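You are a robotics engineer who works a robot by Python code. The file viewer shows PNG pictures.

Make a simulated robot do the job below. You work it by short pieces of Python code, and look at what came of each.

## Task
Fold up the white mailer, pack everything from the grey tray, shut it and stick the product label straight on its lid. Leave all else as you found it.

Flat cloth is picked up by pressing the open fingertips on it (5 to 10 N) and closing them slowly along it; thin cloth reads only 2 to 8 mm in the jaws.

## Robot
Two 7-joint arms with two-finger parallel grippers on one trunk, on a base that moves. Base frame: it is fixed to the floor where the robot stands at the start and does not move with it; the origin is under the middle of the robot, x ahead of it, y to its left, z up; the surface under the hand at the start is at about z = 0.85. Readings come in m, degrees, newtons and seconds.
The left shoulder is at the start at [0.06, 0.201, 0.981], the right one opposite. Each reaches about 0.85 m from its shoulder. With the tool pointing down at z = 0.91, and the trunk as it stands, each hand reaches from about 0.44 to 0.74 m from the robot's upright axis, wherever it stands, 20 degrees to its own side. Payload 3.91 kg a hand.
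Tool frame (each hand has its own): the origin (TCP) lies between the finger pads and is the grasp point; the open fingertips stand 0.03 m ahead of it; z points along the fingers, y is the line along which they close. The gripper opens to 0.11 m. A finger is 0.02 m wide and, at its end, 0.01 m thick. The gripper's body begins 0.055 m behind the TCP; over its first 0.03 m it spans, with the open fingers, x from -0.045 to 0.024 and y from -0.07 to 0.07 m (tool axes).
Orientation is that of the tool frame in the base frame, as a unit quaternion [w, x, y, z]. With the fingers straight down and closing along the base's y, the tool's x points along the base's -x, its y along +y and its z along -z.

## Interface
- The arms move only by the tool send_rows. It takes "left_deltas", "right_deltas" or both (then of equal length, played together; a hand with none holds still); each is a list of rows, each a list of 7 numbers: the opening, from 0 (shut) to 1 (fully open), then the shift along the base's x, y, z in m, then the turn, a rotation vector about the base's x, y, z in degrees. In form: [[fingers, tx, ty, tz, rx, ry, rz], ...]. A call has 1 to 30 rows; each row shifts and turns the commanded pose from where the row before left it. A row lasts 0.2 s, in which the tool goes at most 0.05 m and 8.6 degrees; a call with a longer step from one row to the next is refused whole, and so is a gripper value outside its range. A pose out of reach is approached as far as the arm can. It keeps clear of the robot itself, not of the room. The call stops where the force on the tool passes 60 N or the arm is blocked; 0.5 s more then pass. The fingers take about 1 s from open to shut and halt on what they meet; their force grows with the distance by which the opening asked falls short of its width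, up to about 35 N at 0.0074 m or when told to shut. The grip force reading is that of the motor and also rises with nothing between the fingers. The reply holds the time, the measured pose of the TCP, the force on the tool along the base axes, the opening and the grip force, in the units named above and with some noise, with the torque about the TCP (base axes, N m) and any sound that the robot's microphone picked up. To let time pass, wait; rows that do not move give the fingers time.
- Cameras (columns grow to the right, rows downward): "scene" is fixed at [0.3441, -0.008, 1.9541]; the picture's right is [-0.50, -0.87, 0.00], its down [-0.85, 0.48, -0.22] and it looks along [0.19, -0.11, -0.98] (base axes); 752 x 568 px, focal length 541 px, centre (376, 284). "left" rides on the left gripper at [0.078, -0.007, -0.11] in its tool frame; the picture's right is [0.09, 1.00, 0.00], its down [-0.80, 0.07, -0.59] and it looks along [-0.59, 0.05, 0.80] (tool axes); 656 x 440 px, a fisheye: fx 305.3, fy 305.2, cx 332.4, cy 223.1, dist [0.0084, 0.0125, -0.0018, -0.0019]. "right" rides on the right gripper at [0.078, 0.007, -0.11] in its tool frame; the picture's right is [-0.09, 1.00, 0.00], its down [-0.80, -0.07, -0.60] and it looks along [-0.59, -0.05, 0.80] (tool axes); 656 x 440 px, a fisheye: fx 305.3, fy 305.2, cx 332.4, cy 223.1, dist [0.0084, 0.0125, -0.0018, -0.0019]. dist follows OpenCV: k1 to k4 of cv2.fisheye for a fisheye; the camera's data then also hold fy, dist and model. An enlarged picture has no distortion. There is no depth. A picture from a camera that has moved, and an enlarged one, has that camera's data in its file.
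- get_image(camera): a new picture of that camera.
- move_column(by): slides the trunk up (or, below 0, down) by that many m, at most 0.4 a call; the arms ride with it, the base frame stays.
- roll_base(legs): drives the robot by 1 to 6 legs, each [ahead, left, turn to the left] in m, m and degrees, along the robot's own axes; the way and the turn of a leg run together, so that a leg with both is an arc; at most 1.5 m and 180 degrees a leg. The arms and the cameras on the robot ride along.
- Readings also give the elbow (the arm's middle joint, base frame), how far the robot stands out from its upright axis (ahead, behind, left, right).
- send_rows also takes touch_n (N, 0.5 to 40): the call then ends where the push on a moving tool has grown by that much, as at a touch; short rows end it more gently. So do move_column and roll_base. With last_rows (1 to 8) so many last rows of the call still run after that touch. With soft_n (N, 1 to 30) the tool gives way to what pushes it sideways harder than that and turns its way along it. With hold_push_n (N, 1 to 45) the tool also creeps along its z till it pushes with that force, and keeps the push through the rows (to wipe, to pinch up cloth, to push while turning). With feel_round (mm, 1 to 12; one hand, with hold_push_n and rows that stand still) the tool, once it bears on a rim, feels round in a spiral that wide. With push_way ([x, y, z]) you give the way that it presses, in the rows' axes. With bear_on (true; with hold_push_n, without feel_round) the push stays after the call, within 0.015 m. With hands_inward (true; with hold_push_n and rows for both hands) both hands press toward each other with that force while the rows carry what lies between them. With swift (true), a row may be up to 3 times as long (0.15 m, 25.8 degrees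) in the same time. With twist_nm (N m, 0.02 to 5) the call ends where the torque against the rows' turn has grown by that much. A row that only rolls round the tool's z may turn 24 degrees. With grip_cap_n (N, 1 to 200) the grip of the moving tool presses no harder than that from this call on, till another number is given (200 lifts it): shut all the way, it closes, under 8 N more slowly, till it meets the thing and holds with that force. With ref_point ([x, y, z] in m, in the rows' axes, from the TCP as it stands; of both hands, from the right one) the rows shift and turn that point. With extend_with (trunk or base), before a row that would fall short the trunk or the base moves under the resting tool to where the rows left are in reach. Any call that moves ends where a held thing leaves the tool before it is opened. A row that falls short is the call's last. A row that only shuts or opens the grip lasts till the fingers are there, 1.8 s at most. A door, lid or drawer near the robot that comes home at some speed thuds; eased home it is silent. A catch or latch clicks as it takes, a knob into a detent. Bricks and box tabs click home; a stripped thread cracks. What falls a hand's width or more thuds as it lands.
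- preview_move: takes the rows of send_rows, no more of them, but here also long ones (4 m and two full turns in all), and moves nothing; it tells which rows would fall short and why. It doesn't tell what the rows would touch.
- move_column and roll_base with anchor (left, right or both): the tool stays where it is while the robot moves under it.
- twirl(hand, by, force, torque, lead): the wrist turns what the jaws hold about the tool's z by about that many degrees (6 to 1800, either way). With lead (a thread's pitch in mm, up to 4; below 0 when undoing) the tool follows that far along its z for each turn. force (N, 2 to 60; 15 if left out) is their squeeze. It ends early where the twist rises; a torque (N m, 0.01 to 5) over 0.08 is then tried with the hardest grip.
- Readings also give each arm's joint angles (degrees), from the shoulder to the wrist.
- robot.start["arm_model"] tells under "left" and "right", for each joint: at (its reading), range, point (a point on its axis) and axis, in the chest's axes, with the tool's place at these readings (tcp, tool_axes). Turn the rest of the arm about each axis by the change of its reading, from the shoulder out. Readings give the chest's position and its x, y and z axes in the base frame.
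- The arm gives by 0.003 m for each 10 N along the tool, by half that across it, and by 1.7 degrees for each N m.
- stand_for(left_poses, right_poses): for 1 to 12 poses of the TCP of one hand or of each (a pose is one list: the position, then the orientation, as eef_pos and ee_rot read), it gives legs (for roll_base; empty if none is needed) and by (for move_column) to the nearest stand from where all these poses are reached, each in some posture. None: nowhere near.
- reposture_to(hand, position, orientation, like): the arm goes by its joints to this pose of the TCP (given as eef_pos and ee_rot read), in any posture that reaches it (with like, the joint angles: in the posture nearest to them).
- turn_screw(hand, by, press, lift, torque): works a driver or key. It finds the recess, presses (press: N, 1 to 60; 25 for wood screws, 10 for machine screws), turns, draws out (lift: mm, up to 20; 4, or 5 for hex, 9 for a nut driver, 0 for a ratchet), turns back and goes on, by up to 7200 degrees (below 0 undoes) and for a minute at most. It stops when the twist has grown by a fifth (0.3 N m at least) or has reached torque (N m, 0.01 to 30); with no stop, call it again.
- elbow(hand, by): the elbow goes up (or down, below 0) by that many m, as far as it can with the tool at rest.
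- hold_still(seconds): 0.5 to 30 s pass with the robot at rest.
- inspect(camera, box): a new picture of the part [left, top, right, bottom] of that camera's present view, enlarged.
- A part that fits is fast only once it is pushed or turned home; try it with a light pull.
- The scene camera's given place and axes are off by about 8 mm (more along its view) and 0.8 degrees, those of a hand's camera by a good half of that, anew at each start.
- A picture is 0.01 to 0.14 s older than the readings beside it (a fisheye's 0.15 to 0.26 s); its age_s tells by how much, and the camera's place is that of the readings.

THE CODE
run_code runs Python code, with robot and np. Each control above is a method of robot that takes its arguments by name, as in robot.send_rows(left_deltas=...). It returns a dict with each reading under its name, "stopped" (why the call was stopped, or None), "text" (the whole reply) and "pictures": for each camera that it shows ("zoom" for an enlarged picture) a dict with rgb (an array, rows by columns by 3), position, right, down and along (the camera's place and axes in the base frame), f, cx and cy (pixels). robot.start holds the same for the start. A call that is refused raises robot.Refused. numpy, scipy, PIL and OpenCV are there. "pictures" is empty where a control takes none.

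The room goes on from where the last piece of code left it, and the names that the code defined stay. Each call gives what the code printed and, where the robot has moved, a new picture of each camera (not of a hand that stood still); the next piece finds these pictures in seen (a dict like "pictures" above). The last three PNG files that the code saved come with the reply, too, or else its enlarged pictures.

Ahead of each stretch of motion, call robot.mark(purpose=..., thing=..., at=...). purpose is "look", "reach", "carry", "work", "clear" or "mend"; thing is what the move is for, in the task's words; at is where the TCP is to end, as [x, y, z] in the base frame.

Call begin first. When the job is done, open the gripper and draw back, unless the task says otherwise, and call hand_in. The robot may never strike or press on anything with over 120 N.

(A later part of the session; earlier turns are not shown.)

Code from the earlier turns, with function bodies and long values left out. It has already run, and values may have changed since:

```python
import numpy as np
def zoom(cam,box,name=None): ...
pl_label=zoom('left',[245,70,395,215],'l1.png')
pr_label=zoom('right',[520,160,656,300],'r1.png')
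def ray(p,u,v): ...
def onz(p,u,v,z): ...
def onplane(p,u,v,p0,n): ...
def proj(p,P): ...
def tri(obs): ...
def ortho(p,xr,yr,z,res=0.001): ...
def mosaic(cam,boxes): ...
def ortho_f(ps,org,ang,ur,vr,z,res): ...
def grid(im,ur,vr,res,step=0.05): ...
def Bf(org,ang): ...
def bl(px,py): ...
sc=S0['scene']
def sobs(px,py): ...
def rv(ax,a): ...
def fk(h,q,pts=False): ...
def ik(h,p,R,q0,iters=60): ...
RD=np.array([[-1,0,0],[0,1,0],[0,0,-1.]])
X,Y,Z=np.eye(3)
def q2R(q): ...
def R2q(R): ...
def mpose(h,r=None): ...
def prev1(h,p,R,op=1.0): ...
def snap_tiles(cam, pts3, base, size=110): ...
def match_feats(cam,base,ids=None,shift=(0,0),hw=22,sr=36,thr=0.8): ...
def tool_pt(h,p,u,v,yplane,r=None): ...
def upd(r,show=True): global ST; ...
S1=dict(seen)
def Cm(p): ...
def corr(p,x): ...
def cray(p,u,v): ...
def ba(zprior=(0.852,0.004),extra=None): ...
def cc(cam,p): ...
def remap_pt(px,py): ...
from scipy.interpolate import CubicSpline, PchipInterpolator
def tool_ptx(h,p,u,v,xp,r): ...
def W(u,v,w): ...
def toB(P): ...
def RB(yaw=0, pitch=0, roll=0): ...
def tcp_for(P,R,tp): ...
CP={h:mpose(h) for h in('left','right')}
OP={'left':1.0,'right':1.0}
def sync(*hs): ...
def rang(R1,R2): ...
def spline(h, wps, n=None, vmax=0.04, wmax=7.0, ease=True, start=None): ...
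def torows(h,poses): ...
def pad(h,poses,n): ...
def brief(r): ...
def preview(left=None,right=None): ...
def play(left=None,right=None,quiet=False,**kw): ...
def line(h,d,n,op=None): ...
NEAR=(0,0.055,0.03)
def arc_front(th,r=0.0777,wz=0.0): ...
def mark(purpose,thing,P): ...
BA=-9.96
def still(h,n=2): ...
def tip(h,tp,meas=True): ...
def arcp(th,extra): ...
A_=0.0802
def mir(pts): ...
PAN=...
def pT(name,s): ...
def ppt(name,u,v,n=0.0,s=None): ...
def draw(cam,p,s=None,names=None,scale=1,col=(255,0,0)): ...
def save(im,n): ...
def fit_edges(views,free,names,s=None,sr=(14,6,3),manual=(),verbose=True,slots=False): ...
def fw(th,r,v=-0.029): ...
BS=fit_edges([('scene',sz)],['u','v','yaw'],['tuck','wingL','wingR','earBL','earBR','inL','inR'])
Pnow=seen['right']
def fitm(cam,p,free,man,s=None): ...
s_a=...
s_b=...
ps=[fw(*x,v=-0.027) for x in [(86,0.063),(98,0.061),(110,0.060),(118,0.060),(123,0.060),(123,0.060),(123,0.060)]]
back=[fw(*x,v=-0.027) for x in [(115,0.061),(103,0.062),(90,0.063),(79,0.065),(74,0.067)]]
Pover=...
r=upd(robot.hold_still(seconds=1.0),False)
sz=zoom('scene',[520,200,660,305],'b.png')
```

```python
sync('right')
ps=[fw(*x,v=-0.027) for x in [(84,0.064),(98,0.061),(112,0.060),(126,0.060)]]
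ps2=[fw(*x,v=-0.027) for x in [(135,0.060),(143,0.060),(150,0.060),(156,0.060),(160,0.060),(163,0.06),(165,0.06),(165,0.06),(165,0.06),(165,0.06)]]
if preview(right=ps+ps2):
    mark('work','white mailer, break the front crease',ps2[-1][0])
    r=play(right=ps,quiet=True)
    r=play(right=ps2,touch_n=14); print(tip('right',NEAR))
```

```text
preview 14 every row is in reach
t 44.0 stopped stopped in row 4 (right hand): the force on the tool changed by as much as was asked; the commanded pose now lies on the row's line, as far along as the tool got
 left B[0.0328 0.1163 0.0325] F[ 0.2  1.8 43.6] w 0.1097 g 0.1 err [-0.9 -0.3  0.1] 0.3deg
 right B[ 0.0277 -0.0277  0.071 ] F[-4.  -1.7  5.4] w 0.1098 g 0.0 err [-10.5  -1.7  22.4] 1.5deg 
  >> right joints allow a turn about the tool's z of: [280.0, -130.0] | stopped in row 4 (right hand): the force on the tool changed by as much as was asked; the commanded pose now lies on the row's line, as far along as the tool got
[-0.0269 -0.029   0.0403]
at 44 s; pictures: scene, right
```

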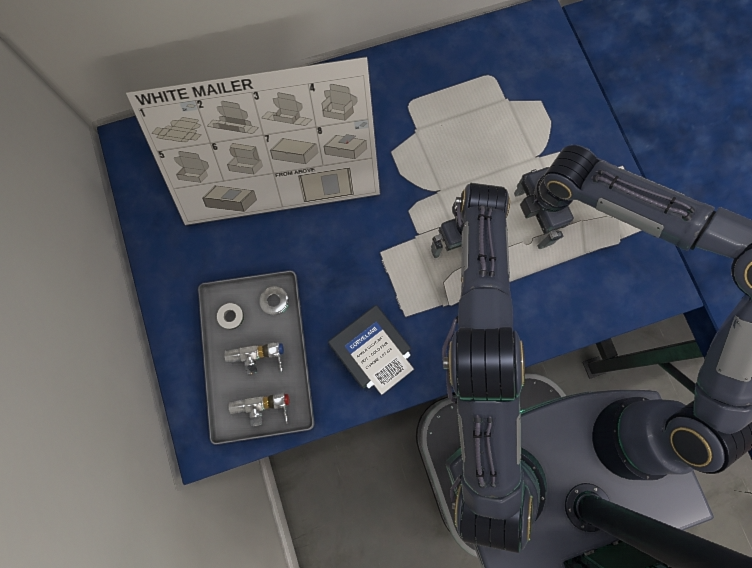

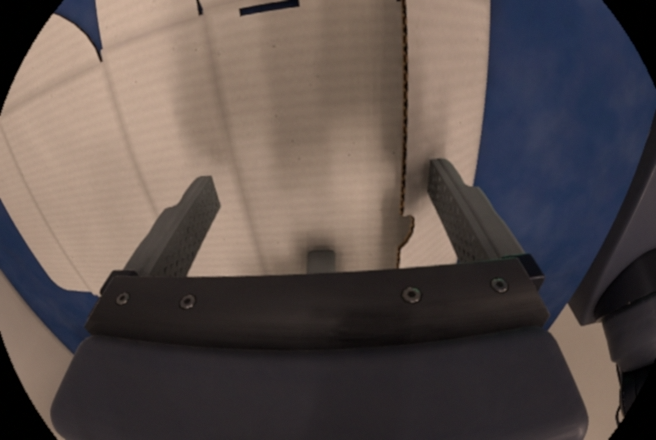

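```python
mark('clear','white mailer, front wall',fw(50,0.062)[0])
for seq in [[(132,0.061),(120,0.061),(106,0.062),(92,0.063),(88,0.063)],[(80,0.064),(74,0.065)],[(66,0.065),(60,0.065)],[(53,0.065),(46,0.065)],[(39,0.066),(32,0.067)]]:
    ps=[fw(*x,v=-0.027) for x in seq]
    r=play(right=ps+[ps[-1]]*2,quiet=True)
    F=np.array(r['right_contact_force'])@rv(Z,BA); print(seq[-1],tip('right',NEAR),F,r['right_wrist_torque'])
    pr=robot.get_image(camera='right')['pictures']['right']
    row=pr['rgb'][100].astype(int); j=np.where((row[:,0]>row[:,2])&(np.arange(656)<560))[0].max(); print('  edge col',j)
    if j<425 and seq[-1][0]<80: break
z1=zoom('right',[365,110,495,240],'a.png')
```

```text
(88, 0.063) [-0.0753 -0.0265  0.0616] [-0.0466 -0.3128 -0.5   ] [-0.02, 0.0, -0.03]
  edge col 439
(74, 0.065) [-0.0899 -0.0244  0.0619] [-0.0985 -0.0173 -0.7   ] [-0.01, 0.0, 0.02]
  edge col 441
(60, 0.065) [-0.1051 -0.0249  0.0551] [ 0.0865 -0.4925 -0.2   ] [-0.02, 0.02, -0.02]
  edge col 426
(46, 0.065) [-0.1157 -0.0252  0.0481] [ 0.197   0.0346 -0.9   ] [0.01, 0.01, 0.01]
  edge col 399
at 48 s; pictures: scene, right, a.png
```

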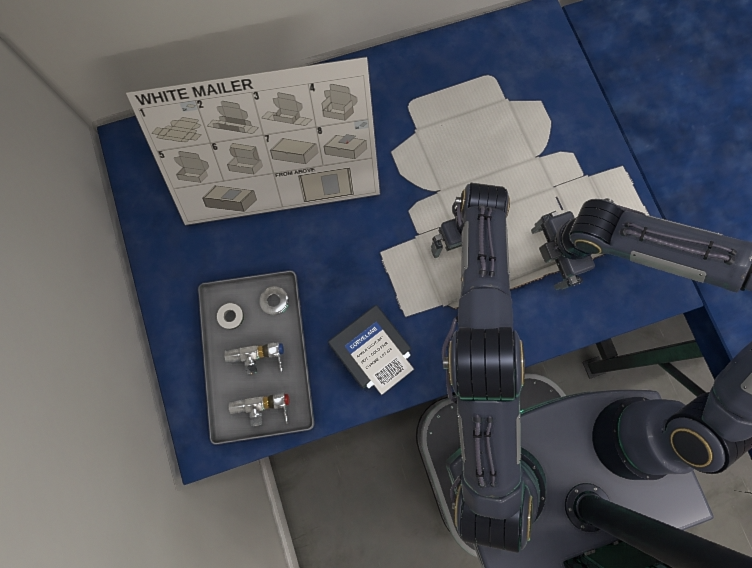

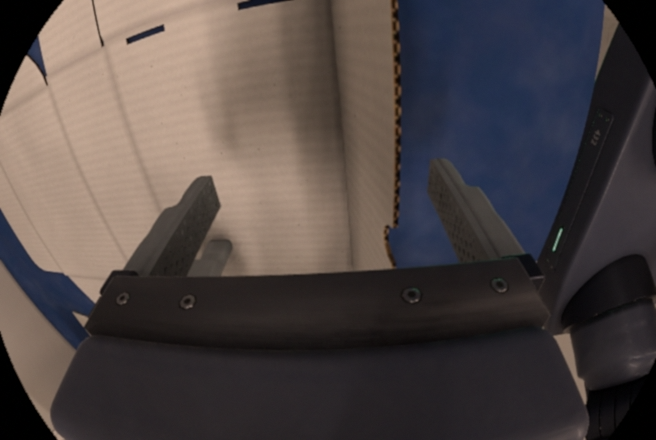

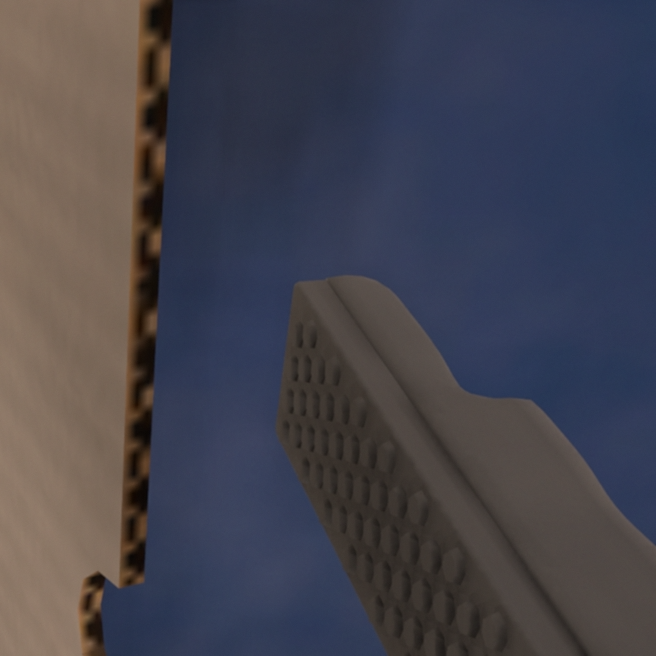

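```python
Pnow=seen['right']
s_b=fitm('right',Pnow,['u','v','front'],[('base',(0.0585,-0.117,0.001),(127,40)),('base',(0.0255,-0.117,0.001),(163.5,28.5)),('base',(-0.0255,-0.117,0.001),(238,6.5)),('front',(-0.1578,-0.011,0),(394.5,226))],dict(BS,front=74))
save(draw('right',Pnow,s=s_b,scale=2),'b.png')
sz=zoom('scene',[370,65,670,345]); BS['front']=s_b['front']
BS=fit_edges([('scene',sz)],['u','v','yaw'],['tuck','wingL','wingR','earBL','earBR','inL','inR'])
save(draw('scene',sz,scale=1.6),'c.png')
a=zoom('right',[60,0,200,120],'a.png')
```

```text
fit n 11 med 1.2 {'u': 0.006, 'v': -0.0023, 'front': 72.2354}
fit n 297 med 0.48 {'u': 0.0051, 'v': -0.0013, 'yaw': 1.2318}
at 48 s; pictures: b.png, c.png, a.png
```

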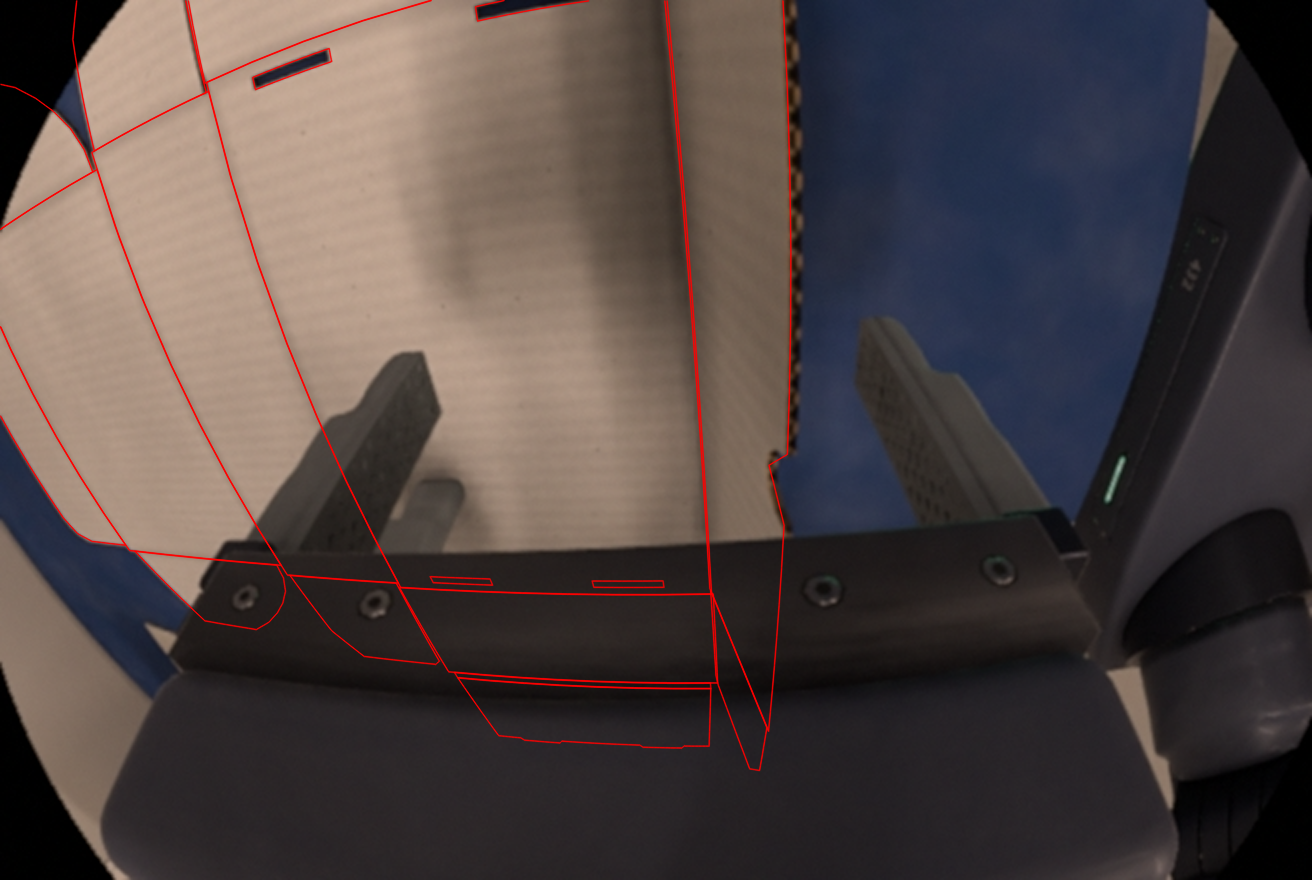

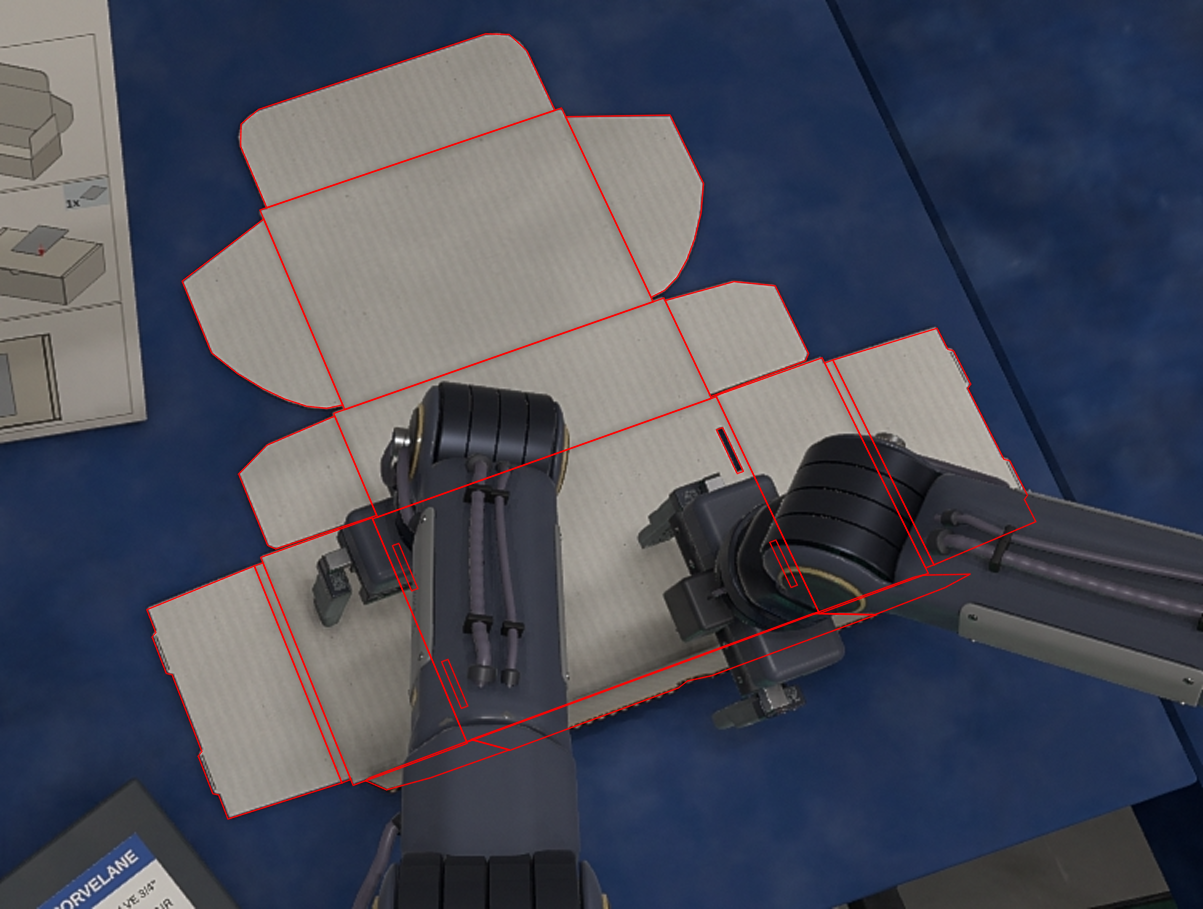

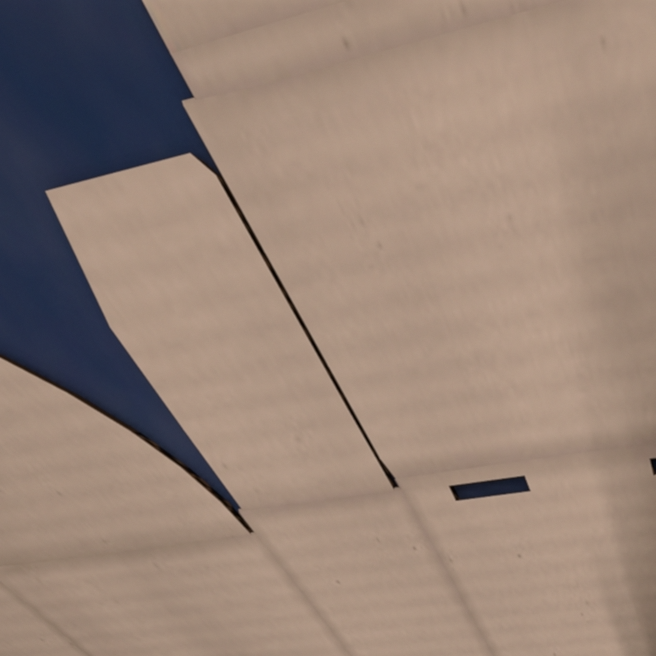

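```python
scC=cc('scene',sc)
c_bl=onz(scC,185.5,225,0.85); c_br=onz(scC,380.5,194.5,0.85)
e=(c_br-c_bl)/np.linalg.norm(c_br-c_bl)
c_tl=onplane(scC,126,92,c_bl,e); c_tr=onplane(scC,367,57,c_br,e)
print('card',[toB(x) for x in(c_bl,c_br,c_tl,c_tr)])
# label and dispenser by triangulation
pls=cc('left',pl_label); prs=cc('right',pr_label)
LAB=[tri([(pls,*a),(prs,*b)]) for a,b in [((157,136),(251,212)),((456,114),(449,177)),((468,518),(341,344)),((223,533),(170,390))]]
for P,e_ in LAB: print('label',P,toB(P),e_)
DIS=[tri([(pls,*a),(prs,*b)]) for a,b in [((172,605),(112,424)),((104,272),(166,276))]]
for P,e_ in DIS: print('disp',P,toB(P),e_)
def boxpts(lo,hi,step=0.006):
    ax=[np.linspace(a,b,max(2,int(np.ceil((b-a)/step))+1)) for a,b in zip(lo,hi)]
    G=np.stack(np.meshgrid(*ax,indexing='ij'),-1).reshape(-1,3)
    m=(np.isclose(G,lo)|np.isclose(G,hi)).any(1); return G[m]
def cylpts(r,z0,z1,step=0.01):
    return np.array([(r*np.cos(a),r*np.sin(a),z) for a in np.arange(0,6.28,step/r) for z in np.arange(z0,z1+1e-6,step)])
_rs=np.random.RandomState(0).randn(400,3); _rs/=np.linalg.norm(_rs,axis=1)[:,None]
def handpts(g,h='right'):
    g=g/2; F=[]
    for s in(1,-1):
        f=np.vstack([boxpts((-0.01,g,0.010),(0.01,g+0.009,0.03),0.004),boxpts((-0.011,g,-0.05),(0.011,g+0.015,0.010))]); f[:,1]*=s; F.append(f)
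    car=boxpts((-0.02,g,-0.066),(0.02,g+0.017,-0.05))
    return dict(fp=F[0],fm=F[1],body=np.vstack([boxpts((-0.025,-0.056,-0.105),(0.025,0.056,-0.055),0.008),car,car*[1,-1,1],boxpts((-0.048,-0.023,-0.115),(-0.025,0.023,-0.058),0.008)]),
       cam=np.vstack([boxpts((0.066,-0.025,-0.142),(0.108,0.025,-0.100),0.008),boxpts((0.04,-0.01,-0.145),(0.08,0.01,-0.13),0.008)]),
       wrist=np.vstack([cylpts(0.047,-0.175,-0.105),_rs*0.062+[0,0,-0.205]]))
def polydist(Q,o):
    o=np.array(o); a=o; b=np.roll(o,-1,0); d=b-a; q=Q[:,None,:2]-a[None]
    t=np.clip((q*d).sum(-1)/(d*d).sum(-1),0,1); dd=np.linalg.norm(q-t[...,None]*d,axis=-1).min(1)
    ins=(((a[None,:,1]>Q[:,1:2])!=(b[None,:,1]>Q[:,1:2]))&(Q[:,0:1]<d[None,:,0]*(Q[:,1:2]-a[None,:,1])/(d[None,:,1]+1e-12)+a[None,:,0])).sum(1)%2==1
    dd[ins]=0; return np.hypot(dd,Q[:,2])-0.0015
cR=np.stack([e,(c_tl-c_bl)/np.linalg.norm(c_tl-c_bl)],1); cR=np.c_[cR,np.cross(cR[:,0],cR[:,1])]
cpoly=[(0,0),(np.linalg.norm(c_br-c_bl),0),(np.linalg.norm(c_br-c_bl),np.linalg.norm(c_tl-c_bl)),(0,np.linalg.norm(c_tl-c_bl))]
def clear(pose,s,skip=(),g=None,top=4):
    p,R,o=pose; H=handpts(o*0.11 if g is None else g); res=[]
    for part,q in H.items():
        P=q@R.T+p
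        res.append((P[:,2].min()-0.85,part,'table'))
        res.append((polydist((P-c_bl)@cR,cpoly).min(),part,'card'))
        Q=(P-DC)@DR; res.append((np.linalg.norm(np.clip(np.abs(Q)-DH,0,None),axis=1).min(),part,'disp'))
        for k in PAN:
            if part in('fp','fm') and k in skip: continue
            Rk,t=pT(k,s); res.append((polydist((P-t)@Rk,PAN[k][3]).min(),part,k))
    res=[x for x in res if not(x[1] in('fp','fm') and x[2] in skip)]
    res.sort(); return ' '.join('%s-%s %.0f'%(b,c,a*1000) for a,b,c in res[:top])
im=ortho_f([cc('scene',S1['scene'])],(0.44,-0.05),0,(-0.12,0.12),(-0.12,0.12),float(LAB[2][0][2]),0.0004)
save(grid(im,(-0.12,0.12),(-0.12,0.12),0.0004),'a.png')
```

```text
card [array([ 0.2667,  0.6581, -0.    ]), array([ 0.1963,  0.2408, -0.    ]), array([0.4168, 0.6328, 0.2634]), array([0.3566, 0.2138, 0.2488])]
label [ 0.3705 -0.1054  0.9252] [-0.1831  0.3093  0.0752] [0.0004, 0.0004]
label [ 0.3587 -0.0307  0.9262] [-0.2076  0.3808  0.0762] [0.0004, 0.0004]
label [ 0.4637 -0.0117  0.9261] [-0.1074  0.4177  0.0761] [0.0066, 0.0066]
label [ 0.4826 -0.0878  0.9264] [-0.0757  0.3461  0.0764] [0.0002, 0.0002]
disp [ 0.5121 -0.1043  0.9234] [-0.0437  0.3349  0.0734] [0.0001, 0.0001]
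disp [ 0.4073 -0.1214  0.9206] [-0.144   0.2999  0.0706] [0.0002, 0.0002]
at 48 s; pictures: a.png
```

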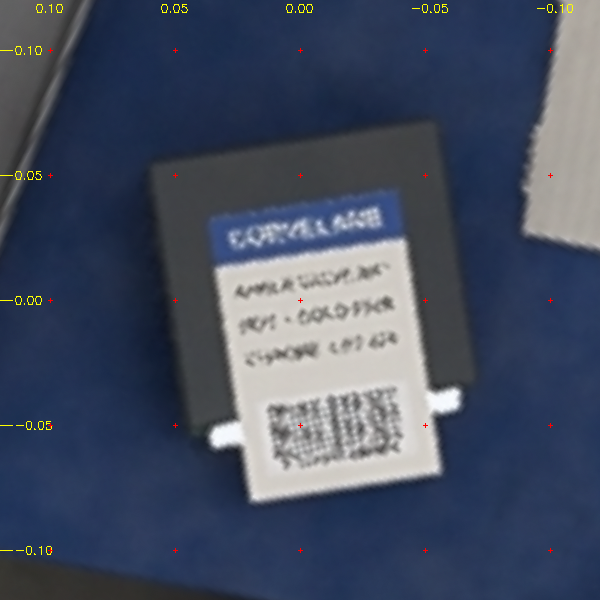

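```python
DC=np.array([0.4495,-0.0555,0.887]); DR=rv(Z,8.6); DH=np.array([0.062,0.060,0.040])
BS['w']=0.0018
def S_(**k): return dict(BS,**k)
def grip_pose(name,s,G,zdir,ysign,beyond=0.012,op=0.0,off=0.0):
    # G: flat coords of the grip centre; zdir: finger direction in the flat panel; ysign: tool y along +/- the inner normal
    Rk,t=pT(name,s); z=np.array([*zdir,0.]); y=np.array([0,0,float(ysign)]); R=Rk@np.stack([np.cross(y,z),y,z],1)
    return (Rk@np.array([*G,off])+t+R[:,2]*(beyond-0.03),R,op)
def earB(S,th,psi,gam,op=0.0,d=0.055,r=0.050,beyond=0.013,off=0.0):
    sg=1 if S=='L' else -1; s=S_(back=th,**{'earB'+S:psi}); g=np.radians(gam)
    return grip_pose('earB'+S,s,(A_+r,sg*(0.121+d)),(-np.sin(g),-sg*np.cos(g)),-sg,beyond,op,off),s
seq=[(0,78,0),(15,76,8),(30,70,17),(45,58,27),(60,42,37),(72,25,45),(80,10,50),(90,-3,50),(110,-5,50),(125,-5,50),(140,-5,50)]
for x in seq:
    ps,s=earB('R',*x); print(x,toB(ps[0]),'z',rv(Z,-BA)@ps[1][:,2],clear(ps,s,skip=('earBR',),g=0.003),'| L:',clear((*mpose('left'),1),s,skip=('base','outL'),top=1))
for x in [(70,0,50),(70,45,45),(70,90,40),(70,120,35),(70,140,35),(70,140,50)]:
    ps,s=earB('R',*x); print(x,toB(ps[0]),'z',rv(Z,-BA)@ps[1][:,2],clear(ps,s,skip=('earBR',),g=0.003))
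RE=rv(Z,BS['yaw'])@RB(roll=2.8); FM=(0,-0.055,0.03); FP=(0,0.055,0.03)
def flatpt(u,v,w): return ppt('base',u,v,0)*[1,1,0]+Z*(0.85+w)
wp=[(W(-0.065,-0.035,0.125),RB(yaw=88),1),(W(0.02,-0.10,0.135),RB(yaw=50),1),(tcp_for(flatpt(A_+0.045,-0.202,0.04),RE,FM),RB(yaw=8,roll=2.8),1),(tcp_for(flatpt(A_+0.047,-0.202,0.004),RE,FM),RE,1)]
sync('right'); Rp=spline('right',wp)
for x in Rp[::2]: print(toB(x[0]),clear(x,BS,top=2))
preview(right=Rp+[earB('R',*x)[0] for x in seq[:7]])
```

```text
(0, 78, 0) [ 0.1382 -0.1345  0.0722] z [-0.0045  0.2079 -0.9781] fm-back 41 fp-back 41 fm-table 41 fp-table 43 | L: fp-table 2
(15, 76, 8) [ 0.1208 -0.1372  0.0827] z [ 0.1091  0.242  -0.9641] fm-back 39 fp-back 39 body-earBR 44 fp-lid 46 | L: fp-table 2
(30, 70, 17) [ 0.1025 -0.1446  0.0873] z [ 0.189   0.3312 -0.9244] fp-back 38 fm-back 38 body-earBR 44 fm-wingR 46 | L: fp-table 2
(45, 58, 27) [ 0.0874 -0.1578  0.0847] z [ 0.2031  0.4766 -0.8553] fm-back 37 fp-back 37 body-earBR 43 fm-wingR 46 | L: fp-table 2
(60, 42, 37) [ 0.0793 -0.1717  0.0769] z [ 0.1491  0.5968 -0.7884] fp-back 37 fm-back 37 fm-outR 41 body-earBR 44 | L: fp-table 2
(72, 25, 45) [ 0.0814 -0.1815  0.0695] z [ 0.0519  0.6421 -0.7648] body-wingR 20 fm-outR 35 fm-back 37 fp-back 37 | L: fp-table 2
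(80, 10, 50) [ 0.0889 -0.1855  0.0659] z [-0.0367  0.6324 -0.7738] body-wingR 8 fm-outR 32 fp-outR 33 fm-table 35 | L: fp-table 2
(90, -3, 50) [ 0.0927 -0.1863  0.0648] z [-0.0474  0.641  -0.766 ] body-wingR 8 fp-outR 32 fm-outR 32 fm-table 35 | L: wrist-tuck -1
(110, -5, 50) [ 0.0731 -0.1866  0.063 ] z [ 0.1955  0.6447 -0.739 ] body-wingR 8 fp-outR 28 fp-table 31 fm-outR 32 | L: wrist-lid -1
(125, -5, 50) [ 0.0579 -0.1869  0.0567] z [ 0.3796  0.6487 -0.6596] body-wingR 8 fp-outR 23 fp-table 26 fm-outR 30 | L: fm-lid -1
(140, -5, 50) [ 0.0447 -0.1872  0.0467] z [ 0.5369  0.652  -0.5353] body-wingR 8 fp-outR 16 fp-table 19 body-inR 21 | L: fm-back -1
(70, 0, 50) [ 0.1108 -0.186   0.061 ] z [-0.2758  0.637  -0.7198] body-wingR 7 fm-table 30 fm-outR 32 fp-outR 32
(70, 45, 45) [ 0.0656 -0.1684  0.0763] z [ 0.2172  0.5048 -0.8355] body-wingR 36 fm-back 37 fp-back 37 fm-outR 40
(70, 90, 40) [ 0.0448 -0.1215  0.0823] z [ 0.4999  0.0107 -0.866 ] fp-back 37 fm-back 37 cam-front 38 cam-earFR 40
(70, 120, 35) [ 0.0515 -0.0869  0.0784] z [ 0.4791 -0.3994 -0.7816] cam-front 21 fp-back 27 fm-back 33 fp-lid 38
(70, 140, 35) [ 0.0655 -0.0682  0.0731] z [ 0.312  -0.6209 -0.7191] fp-back 15 body-lid 20 fm-back 24 fp-lid 25
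(70, 140, 50) [ 0.0685 -0.0705  0.0755] z [ 0.1368 -0.4896 -0.8612] body-lid 8 fp-back 16 fp-lid 24 fm-back 25
[-0.0641 -0.0276  0.0988] fp-front 18 fp-table 66
[-0.0616 -0.044   0.1282] fp-front 26 fp-earFR 83
[-0.0369 -0.0661  0.1327] fp-front 26 fp-earFR 72
[-0.0011 -0.0882  0.1347] fp-front 46 fp-earFR 76
[ 0.0324 -0.1065  0.1341] fp-front 81 fp-earFR 97
[ 0.0731 -0.1249  0.1238] fm-earBR 89 fm-outR 90
[ 0.1119 -0.1403  0.1033] fm-earBR 68 fm-table 71
[ 0.1331 -0.1471  0.0743] fm-earBR 39 fm-table 41
[ 0.1355 -0.1471  0.0367] fm-table 4 fm-earBR 5
preview 24 every row is in reach
at 48 s; pictures: scene
```

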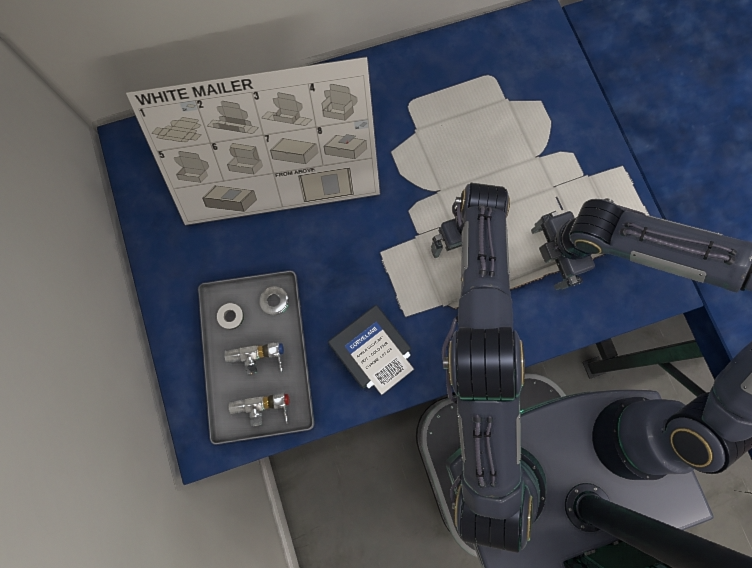

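```python
ub=rv(Z,BA+BS['yaw'])@X; vb=rv(Z,BA+BS['yaw'])@Y
Rp2=Rp+[(tcp_for(flatpt(A_+0.047,v,w),RE,FM),RE,1) for v,w in((-0.202,0.001),(-0.202,-0.0008),(-0.202,-0.0008),(-0.202,-0.0008))]
mark('reach','white mailer, right back ear',Rp2[-1][0])
r=play(right=Rp2); print(tip('right',FM),tip('right',FP),r['right_wrist_torque'])
z1=zoom('right',[165,145,255,235],'a.png')
```

```text
t 52.4 stopped None
 left B[0.0329 0.1162 0.0324] F[-0.8  1.6 44. ] w 0.1097 g 0.1 err [-0.8 -0.3  0. ] 0.3deg
 right B[ 0.1343 -0.1461  0.0326] F[-1.4  2.4  8. ] w 0.1095 g 0.1 err [-1.2  1.   0.7] 0.7deg 
  >> right joints allow a turn about the tool's z of: [180.0, -190.0]
[ 0.1354 -0.1999  0.0005] [ 0.1334 -0.09    0.0047] [-0.44, 0.16, -0.04]
at 52 s; pictures: scene, right, a.png
```

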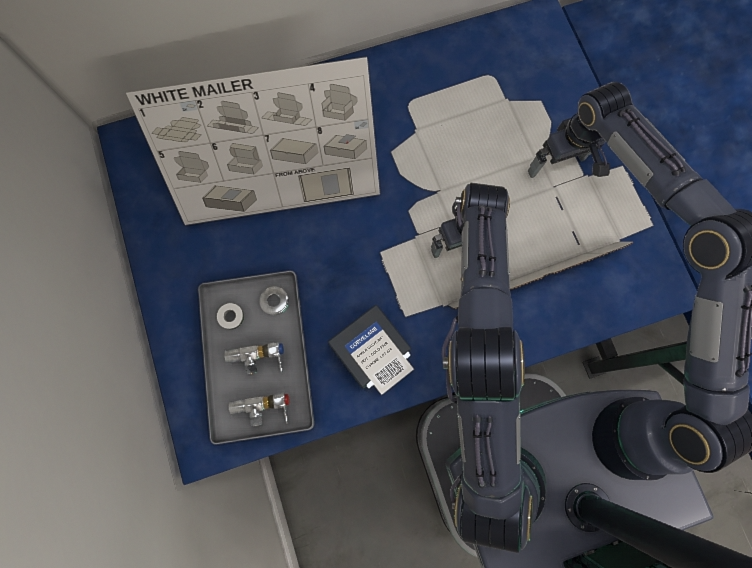

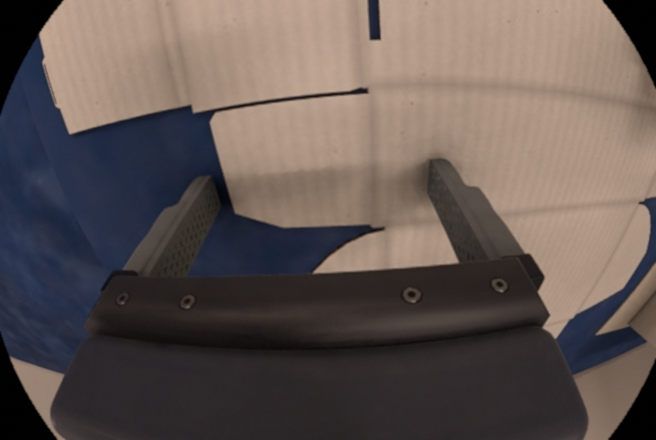

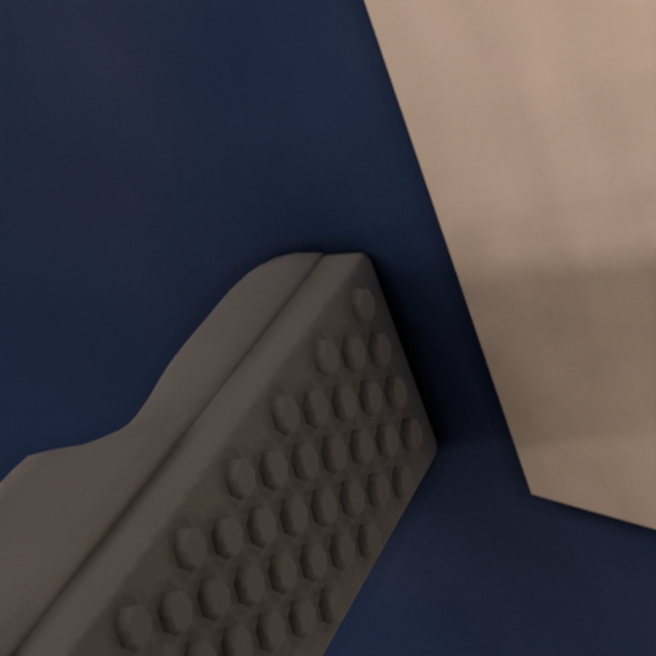

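```python
def flift(h,tp,way,L,N,stages,dz0=0.0):
    # pad against a flat flap's edge: keep the push and follow the crease's arc
    p0,R0=CP[h]; p0=p0+Z*dz0; w0=tip(h,tp)[2]; way=np.array(way)
    for ths in stages:
        ps=[(p0+way*L*(1-np.cos(np.radians(t)))+Z*L*np.sin(np.radians(t)),R0,OP[h]) for t in ths]
        r=play(**{h:ps},hold_push_n=N,push_way=[float(x) for x in way],quiet=True)
        F=np.array(r[h+'_contact_force']); t=tip(h,tp); th=np.arcsin(np.clip((t[2]-w0)/L,-1,1)); Fn=-F@way
        print(ths[-1],'tip',t,'th %.1f N %.1f Fz %.1f Ft %.1f'%(np.degrees(th),Fn,F[2],-F[2]*np.cos(th)+Fn*np.sin(th)),r['stopped'])
        if Fn<1.0: return False
    return True
p,R=CP['right']
mark('work','white mailer, fold the right back ear up',p+vb*0.03+Z*0.055)
r=play(right=[(p+vb*0.002+Z*0.0012,R,1),(p+vb*0.0065+Z*0.0012,R,1)],quiet=True)
r=play(right=still('right',4),hold_push_n=9,push_way=[float(x) for x in vb]); print(tip('right',FM))
ok=flift('right',FM,vb,0.075,9,[(3,7,12,17,22),(28,34,40,46)])
z1=zoom('right',[165,145,255,235],'a.png')
```

```text
t 54.5 stopped None
 left B[0.0329 0.1162 0.0324] F[-1.1  2.6 44.4] w 0.1097 g 0.0 err [-0.8 -0.3  0. ] 0.2deg
 right B[ 0.1346 -0.1387  0.0324] F[ 0.5 -5.4  4.9] w 0.1099 g 0.3 err [-0.7  1.9 -0.7] 1.0deg 
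  >> right joints allow a turn about the tool's z of: [180.0, -190.0]
[ 0.1357 -0.1927  0.0006]
22 tip [ 0.1358 -0.1882  0.0254] th 19.3 N 7.8 Fz 1.6 Ft 1.1 None
46 tip [ 0.1361 -0.1702  0.0504] th 41.5 N -0.4 Fz 0.3 Ft -0.5 None
at 57 s; pictures: scene, right, a.png
```

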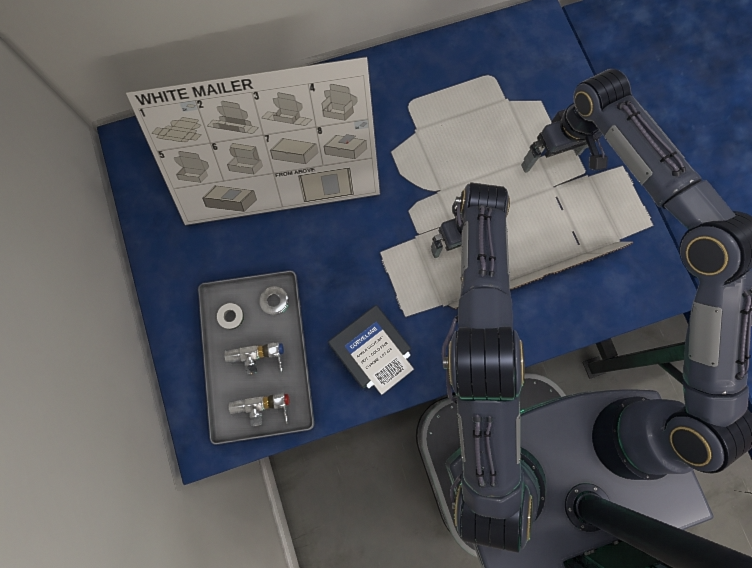

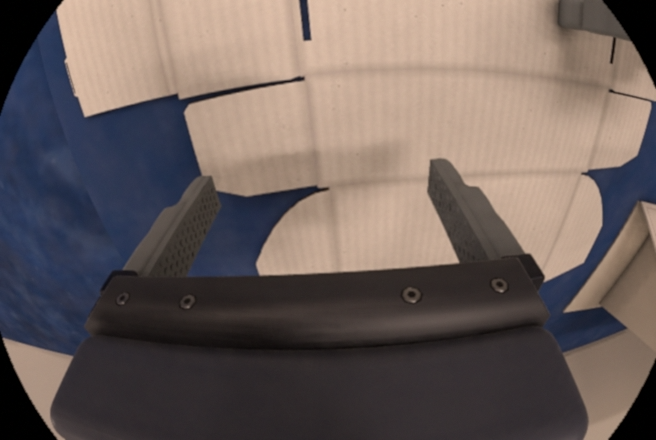

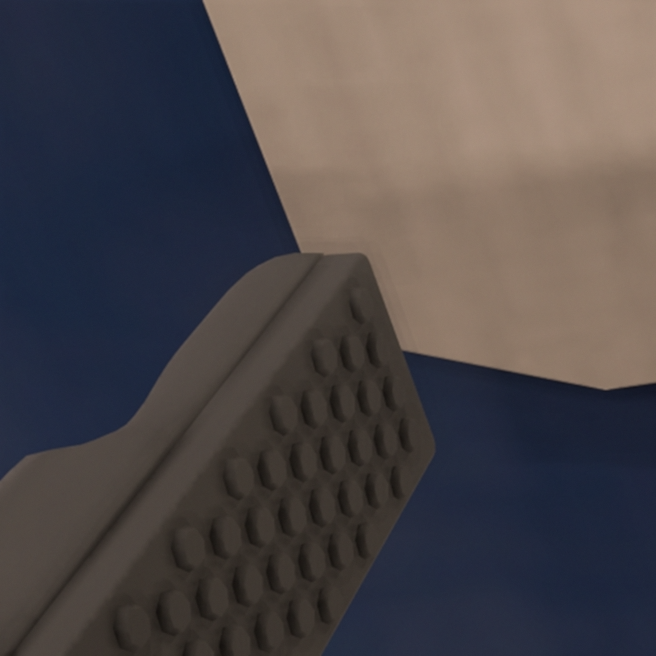

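```python
Pn=robot.get_image(camera='right')['pictures']['right']
sR=fit_edges([('right',Pn)],['u','v'],['wingR','inR','outR','earBL','wingL'],sr=(8,4,2))
sR=fit_edges([('right',Pn)],['earBR'],['earBR'],s=dict(sR,earBR=8),sr=(10,4,2))
save(draw('right',Pn,s=sR,scale=2),'a.png')
z2=zoom('right',[170,60,340,220]); save(draw('right',z2,s=sR,scale=1.5),'b.png')
```

```text
fit n 135 med 0.73 {'u': 0.0058, 'v': -0.0016}
fit n 37 med 0.25 {'earBR': 13.2357}
at 57 s; pictures: a.png, b.png
```

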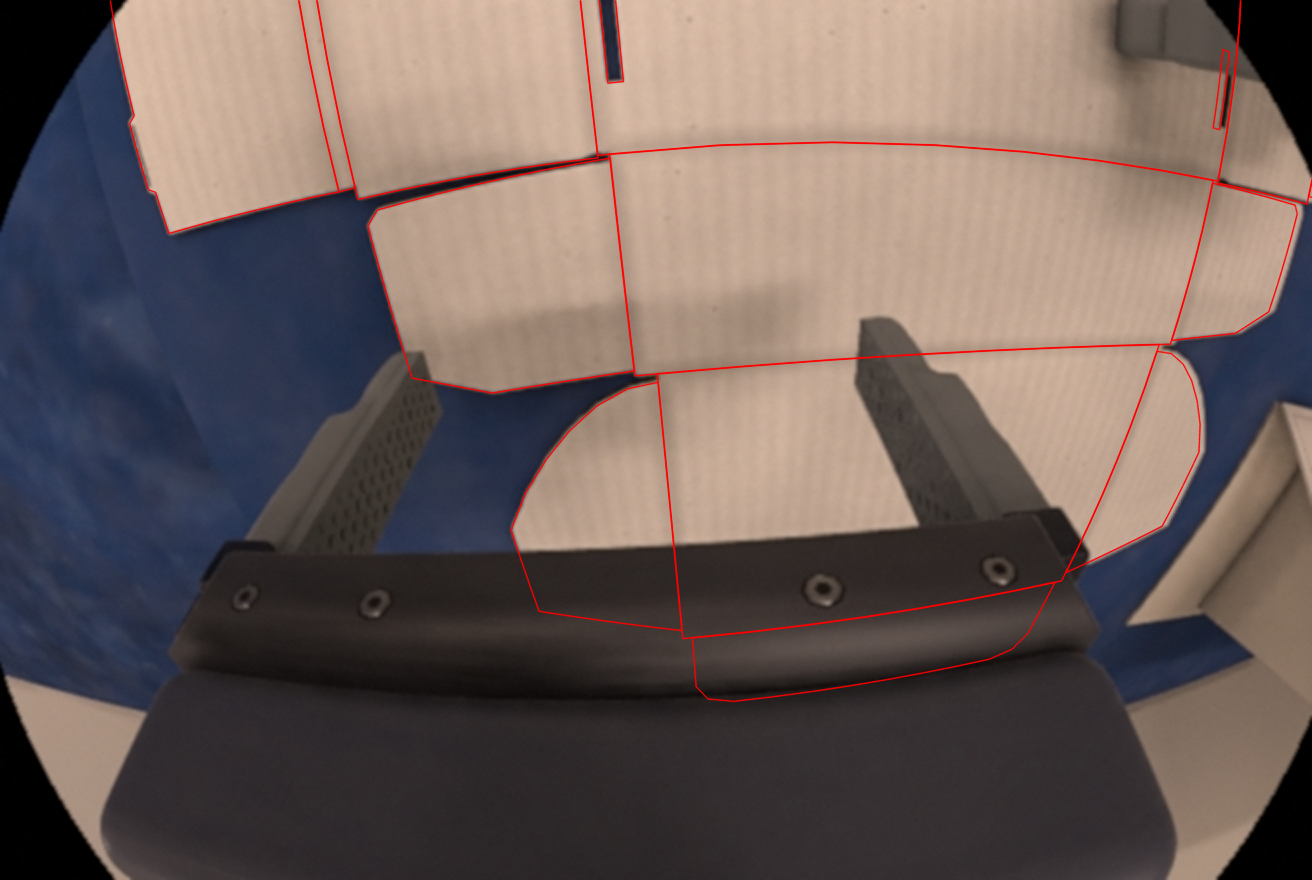

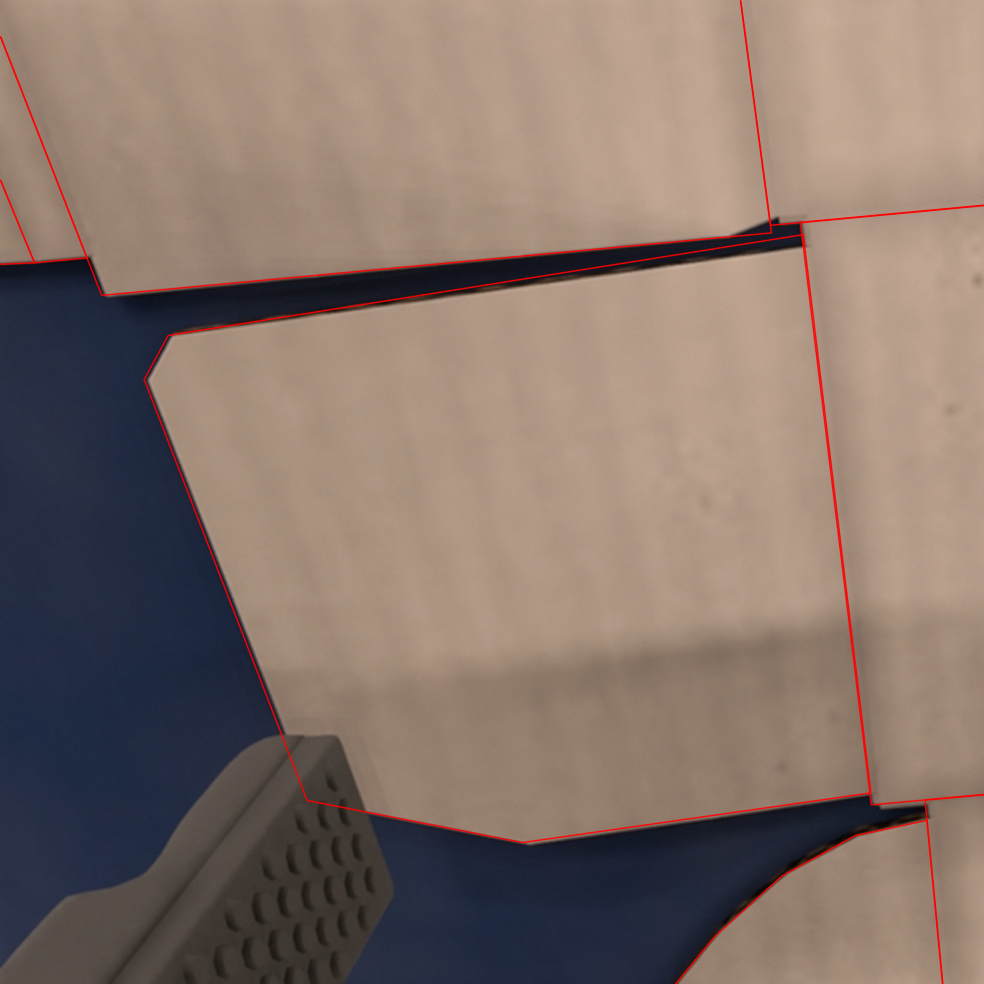

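```python
BS.update(u=0.0055,v=-0.0014,earBR=13.0)
def scoop(S,name,uflat,vedge,ang,al,c,g,extra=None):
    # outer finger's pad through the flap's outer far corner; al: outward lean of the hand, c: overlap from the fingertip, g: opening
    sg=1 if S=='L' else -1; s=S_(**{name:ang},**(extra or {}))
    E=ppt(name,uflat,sg*vedge,-0.0015,s); R=rv(Z,BS['yaw'])@rv(Z,BA)@rv(X,-sg*al)@RD
    return (E-R@np.array([0,sg*(g/2+0.0005),0.03-c]),R,g/0.11),s
sync('right')
uf=A_+0.048
a0,_=scoop('R','earBR',uf,0.196,13,35,0.0125,0.07)
pre=[(a0[0]-vb*0.008+Z*0.028,rv(Z,BS['yaw'])@RB(roll=24),0.8),(a0[0]-vb*0.010,a0[1],a0[2])]
path=spline('right',pre,vmax=0.02,wmax=6)
seq=[(13,35,0.0125,0.07),(18,35,0.013,0.065),(25,35,0.015,0.058),(33,35,0.019,0.05),(42,34,0.025,0.04),(52,32,0.032,0.028),(60,30,0.037,0.016)]
for x in seq:
    ps,s=scoop('R','earBR',uf,0.196,*x); path.append(ps); print(x,toB(ps[0]),clear(ps,s,top=4))
for x in path[:-7]: print(toB(x[0]),clear(x,BS,top=2))
G0=dict(d=0.051,r=0.048,beyond=0.013)
fin,s=earB('R',0,60,0,**G0); print(toB(fin[0]),rang(fin[1],path[-1][1]))
path2=[((path[-1][0]+fin[0])/2,fin[1],0.07),fin,fin,fin,fin]
if preview(right=path+path2):
    mark('mend','white mailer, right back ear',fin[0])
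    r=play(right=path)
    r=play(right=path2,grip_cap_n=12)
```

```text
(13, 35, 0.0125, 0.07) [ 0.1374 -0.174   0.0519] fm-earBR -0 fm-table 2 fm-outR 36 fm-stripR 40
(18, 35, 0.013, 0.065) [ 0.1374 -0.1741  0.0564] fm-earBR 0 fm-table 8 fm-outR 36 fp-earBR 41
(25, 35, 0.015, 0.058) [ 0.1374 -0.1726  0.0613] fm-earBR -1 fm-table 15 fm-outR 38 fp-earBR 40
(33, 35, 0.019, 0.05) [ 0.1373 -0.1687  0.065 ] fm-earBR -1 fm-table 21 fp-earBR 37 fm-outR 40
(42, 34, 0.025, 0.04) [ 0.1372 -0.1621  0.0665] fm-earBR -0 fm-table 25 fp-earBR 30 fm-outR 43
(52, 32, 0.032, 0.028) [ 0.137  -0.1536  0.066 ] fm-earBR -0 fp-earBR 22 fm-table 28 fm-back 42
(60, 30, 0.037, 0.016) [ 0.1369 -0.1475  0.0642] fm-earBR -1 fp-earBR 13 fm-table 30 fm-back 37
[ 0.1352 -0.1266  0.083 ] fm-earBR 28 fm-table 48
[ 0.136  -0.1446  0.0828] fm-earBR 24 fm-table 44
[ 0.1368 -0.1632  0.0822] fm-earBR 24 fm-table 39
[ 0.1374 -0.1762  0.0813] fm-earBR 25 fm-table 35
[ 0.1376 -0.1819  0.0799] fm-earBR 22 fm-table 31
[ 0.1376 -0.1833  0.0716] fm-earBR 12 fm-table 22
[ 0.1377 -0.1839  0.0588] fm-earBR 6 fm-table 9
[ 0.1377 -0.184   0.0519] fm-table 2 fm-earBR 7
[ 0.137  -0.1536  0.0607] 1.2287725154583741e-14
preview 20 every row is in reach
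t 60.6 stopped None
 left B[0.0329 0.1162 0.0324] F[-1.9  2.1 44.7] w 0.1096 g 0.1 err [-0.8 -0.3  0. ] 0.2deg
 right B[ 0.1365 -0.1483  0.066 ] F[ 0.3  0.2 -0.9] w 0.0166 g 0.2 err [-0.4 -0.8  1.8] 0.2deg 
  >> right joints allow a turn about the tool's z of: [190.0, -180.0]
t 61.7 stopped None
 left B[0.0329 0.1162 0.0324] F[-1.6  4.3 45.6] w 0.1096 g 0.2 err [-0.8 -0.3  0. ] 0.2deg
 right B[ 0.1367 -0.1532  0.0634] F[ 0.1  0.6 -0.4] w 0.0026 g 26.6 err [-0.4  0.4  2.7] 0.2deg 
  >> right joints allow a turn about the tool's z of: [190.0, -180.0]
at 62 s; pictures: scene, right
```

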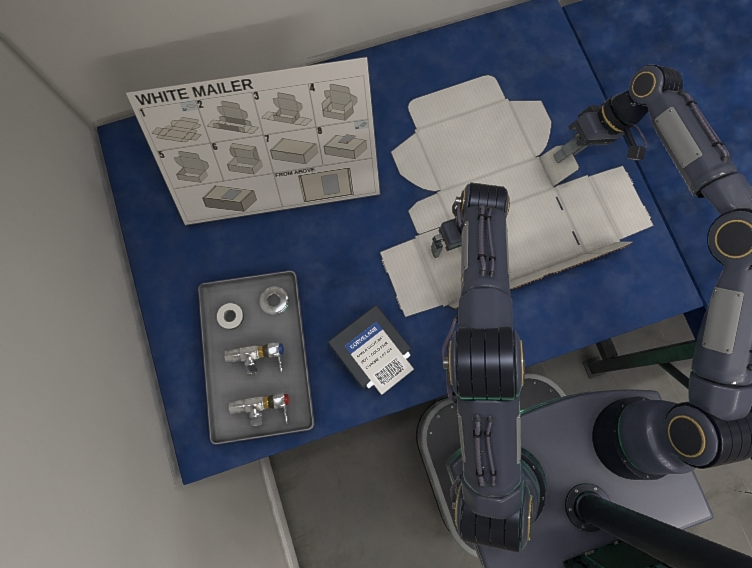

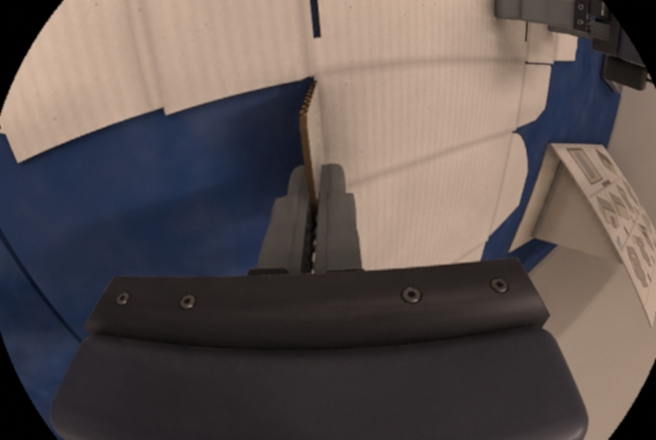

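```python
sync('right'); BS['earBR']=60
Rk,t=pT('earBR',BS); p,R=mpose('right'); q=Rk.T@(p+R@np.array([0,0,0.017])-t); print('grip in ear coords',q[0]-A_,-q[1]-0.121,q[2])
G0=dict(d=-q[1]-0.121,r=q[0]-A_,beyond=0.013,off=q[2]*0.5)
key=np.array([(0,60,0),(15,60,8),(30,56,18),(45,48,28),(60,36,38),(70,24,44),(78,13,47)],float)
def keypath(key,n): 
    f=PchipInterpolator(np.linspace(0,1,len(key)),key); return [f(x) for x in np.linspace(0,1,n+1)[1:]]
kp=keypath(key,18); ps=[earB('R',*x,**G0)[0] for x in kp]
A=[(*CP['right'],0)]+ps; print(max(rang(a[1],b[1]) for a,b in zip(A,A[1:])))
print(clear((*mpose('left'),1),S_(back=80),skip=('base','outL'),top=4))
mark('work','white mailer, fold the back wall up',ps[-1][0])
for a,b in((0,7),(7,18)):
    r=play(right=ps[a:b]); print(kp[b-1],r['right_wrist_torque'])
    if r['stopped'] or np.linalg.norm(r['right_contact_force'])>30: break
```

```text
grip in ear coords 0.04762751303409715 0.05312599603947735 0.0018013801942322219
5.688670490365646
fp-table 2 fm-table 2 body-wingL 17 body-lid 17
t 63.6 stopped None
 left B[0.0327 0.1159 0.0324] F[-3.   2.7 45.2] w 0.1096 g 0.0 err [-0.9 -0.7  0. ] 0.2deg
 right B[ 0.1022 -0.1594  0.0753] F[ 4.1  2.2 -2.2] w 0.0041 g 11.2 err [ 1.2  0.9 -3.4] 0.9deg 
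  >> right joints allow a turn about the tool's z of: [220.0, -170.0]
[35.     53.8469 21.3333] [0.15, -0.02, -0.27]
t 66.2 stopped None
 left B[0.0326 0.1159 0.0324] F[-1.4  2.9 44.2] w 0.1096 g 0.0 err [-1.  -0.7  0. ] 0.3deg
 right B[ 0.0857 -0.1838  0.0617] F[-2.5 -0.6  0.1] w 0.0111 g 12.3 err [-1.3 -0.2 -2.1] 1.2deg 
  >> right joints allow a turn about the tool's z of: [270.0, -110.0]
[78. 13. 47.] [0.58, 0.38, -0.14]
at 66 s; pictures: scene, right
```

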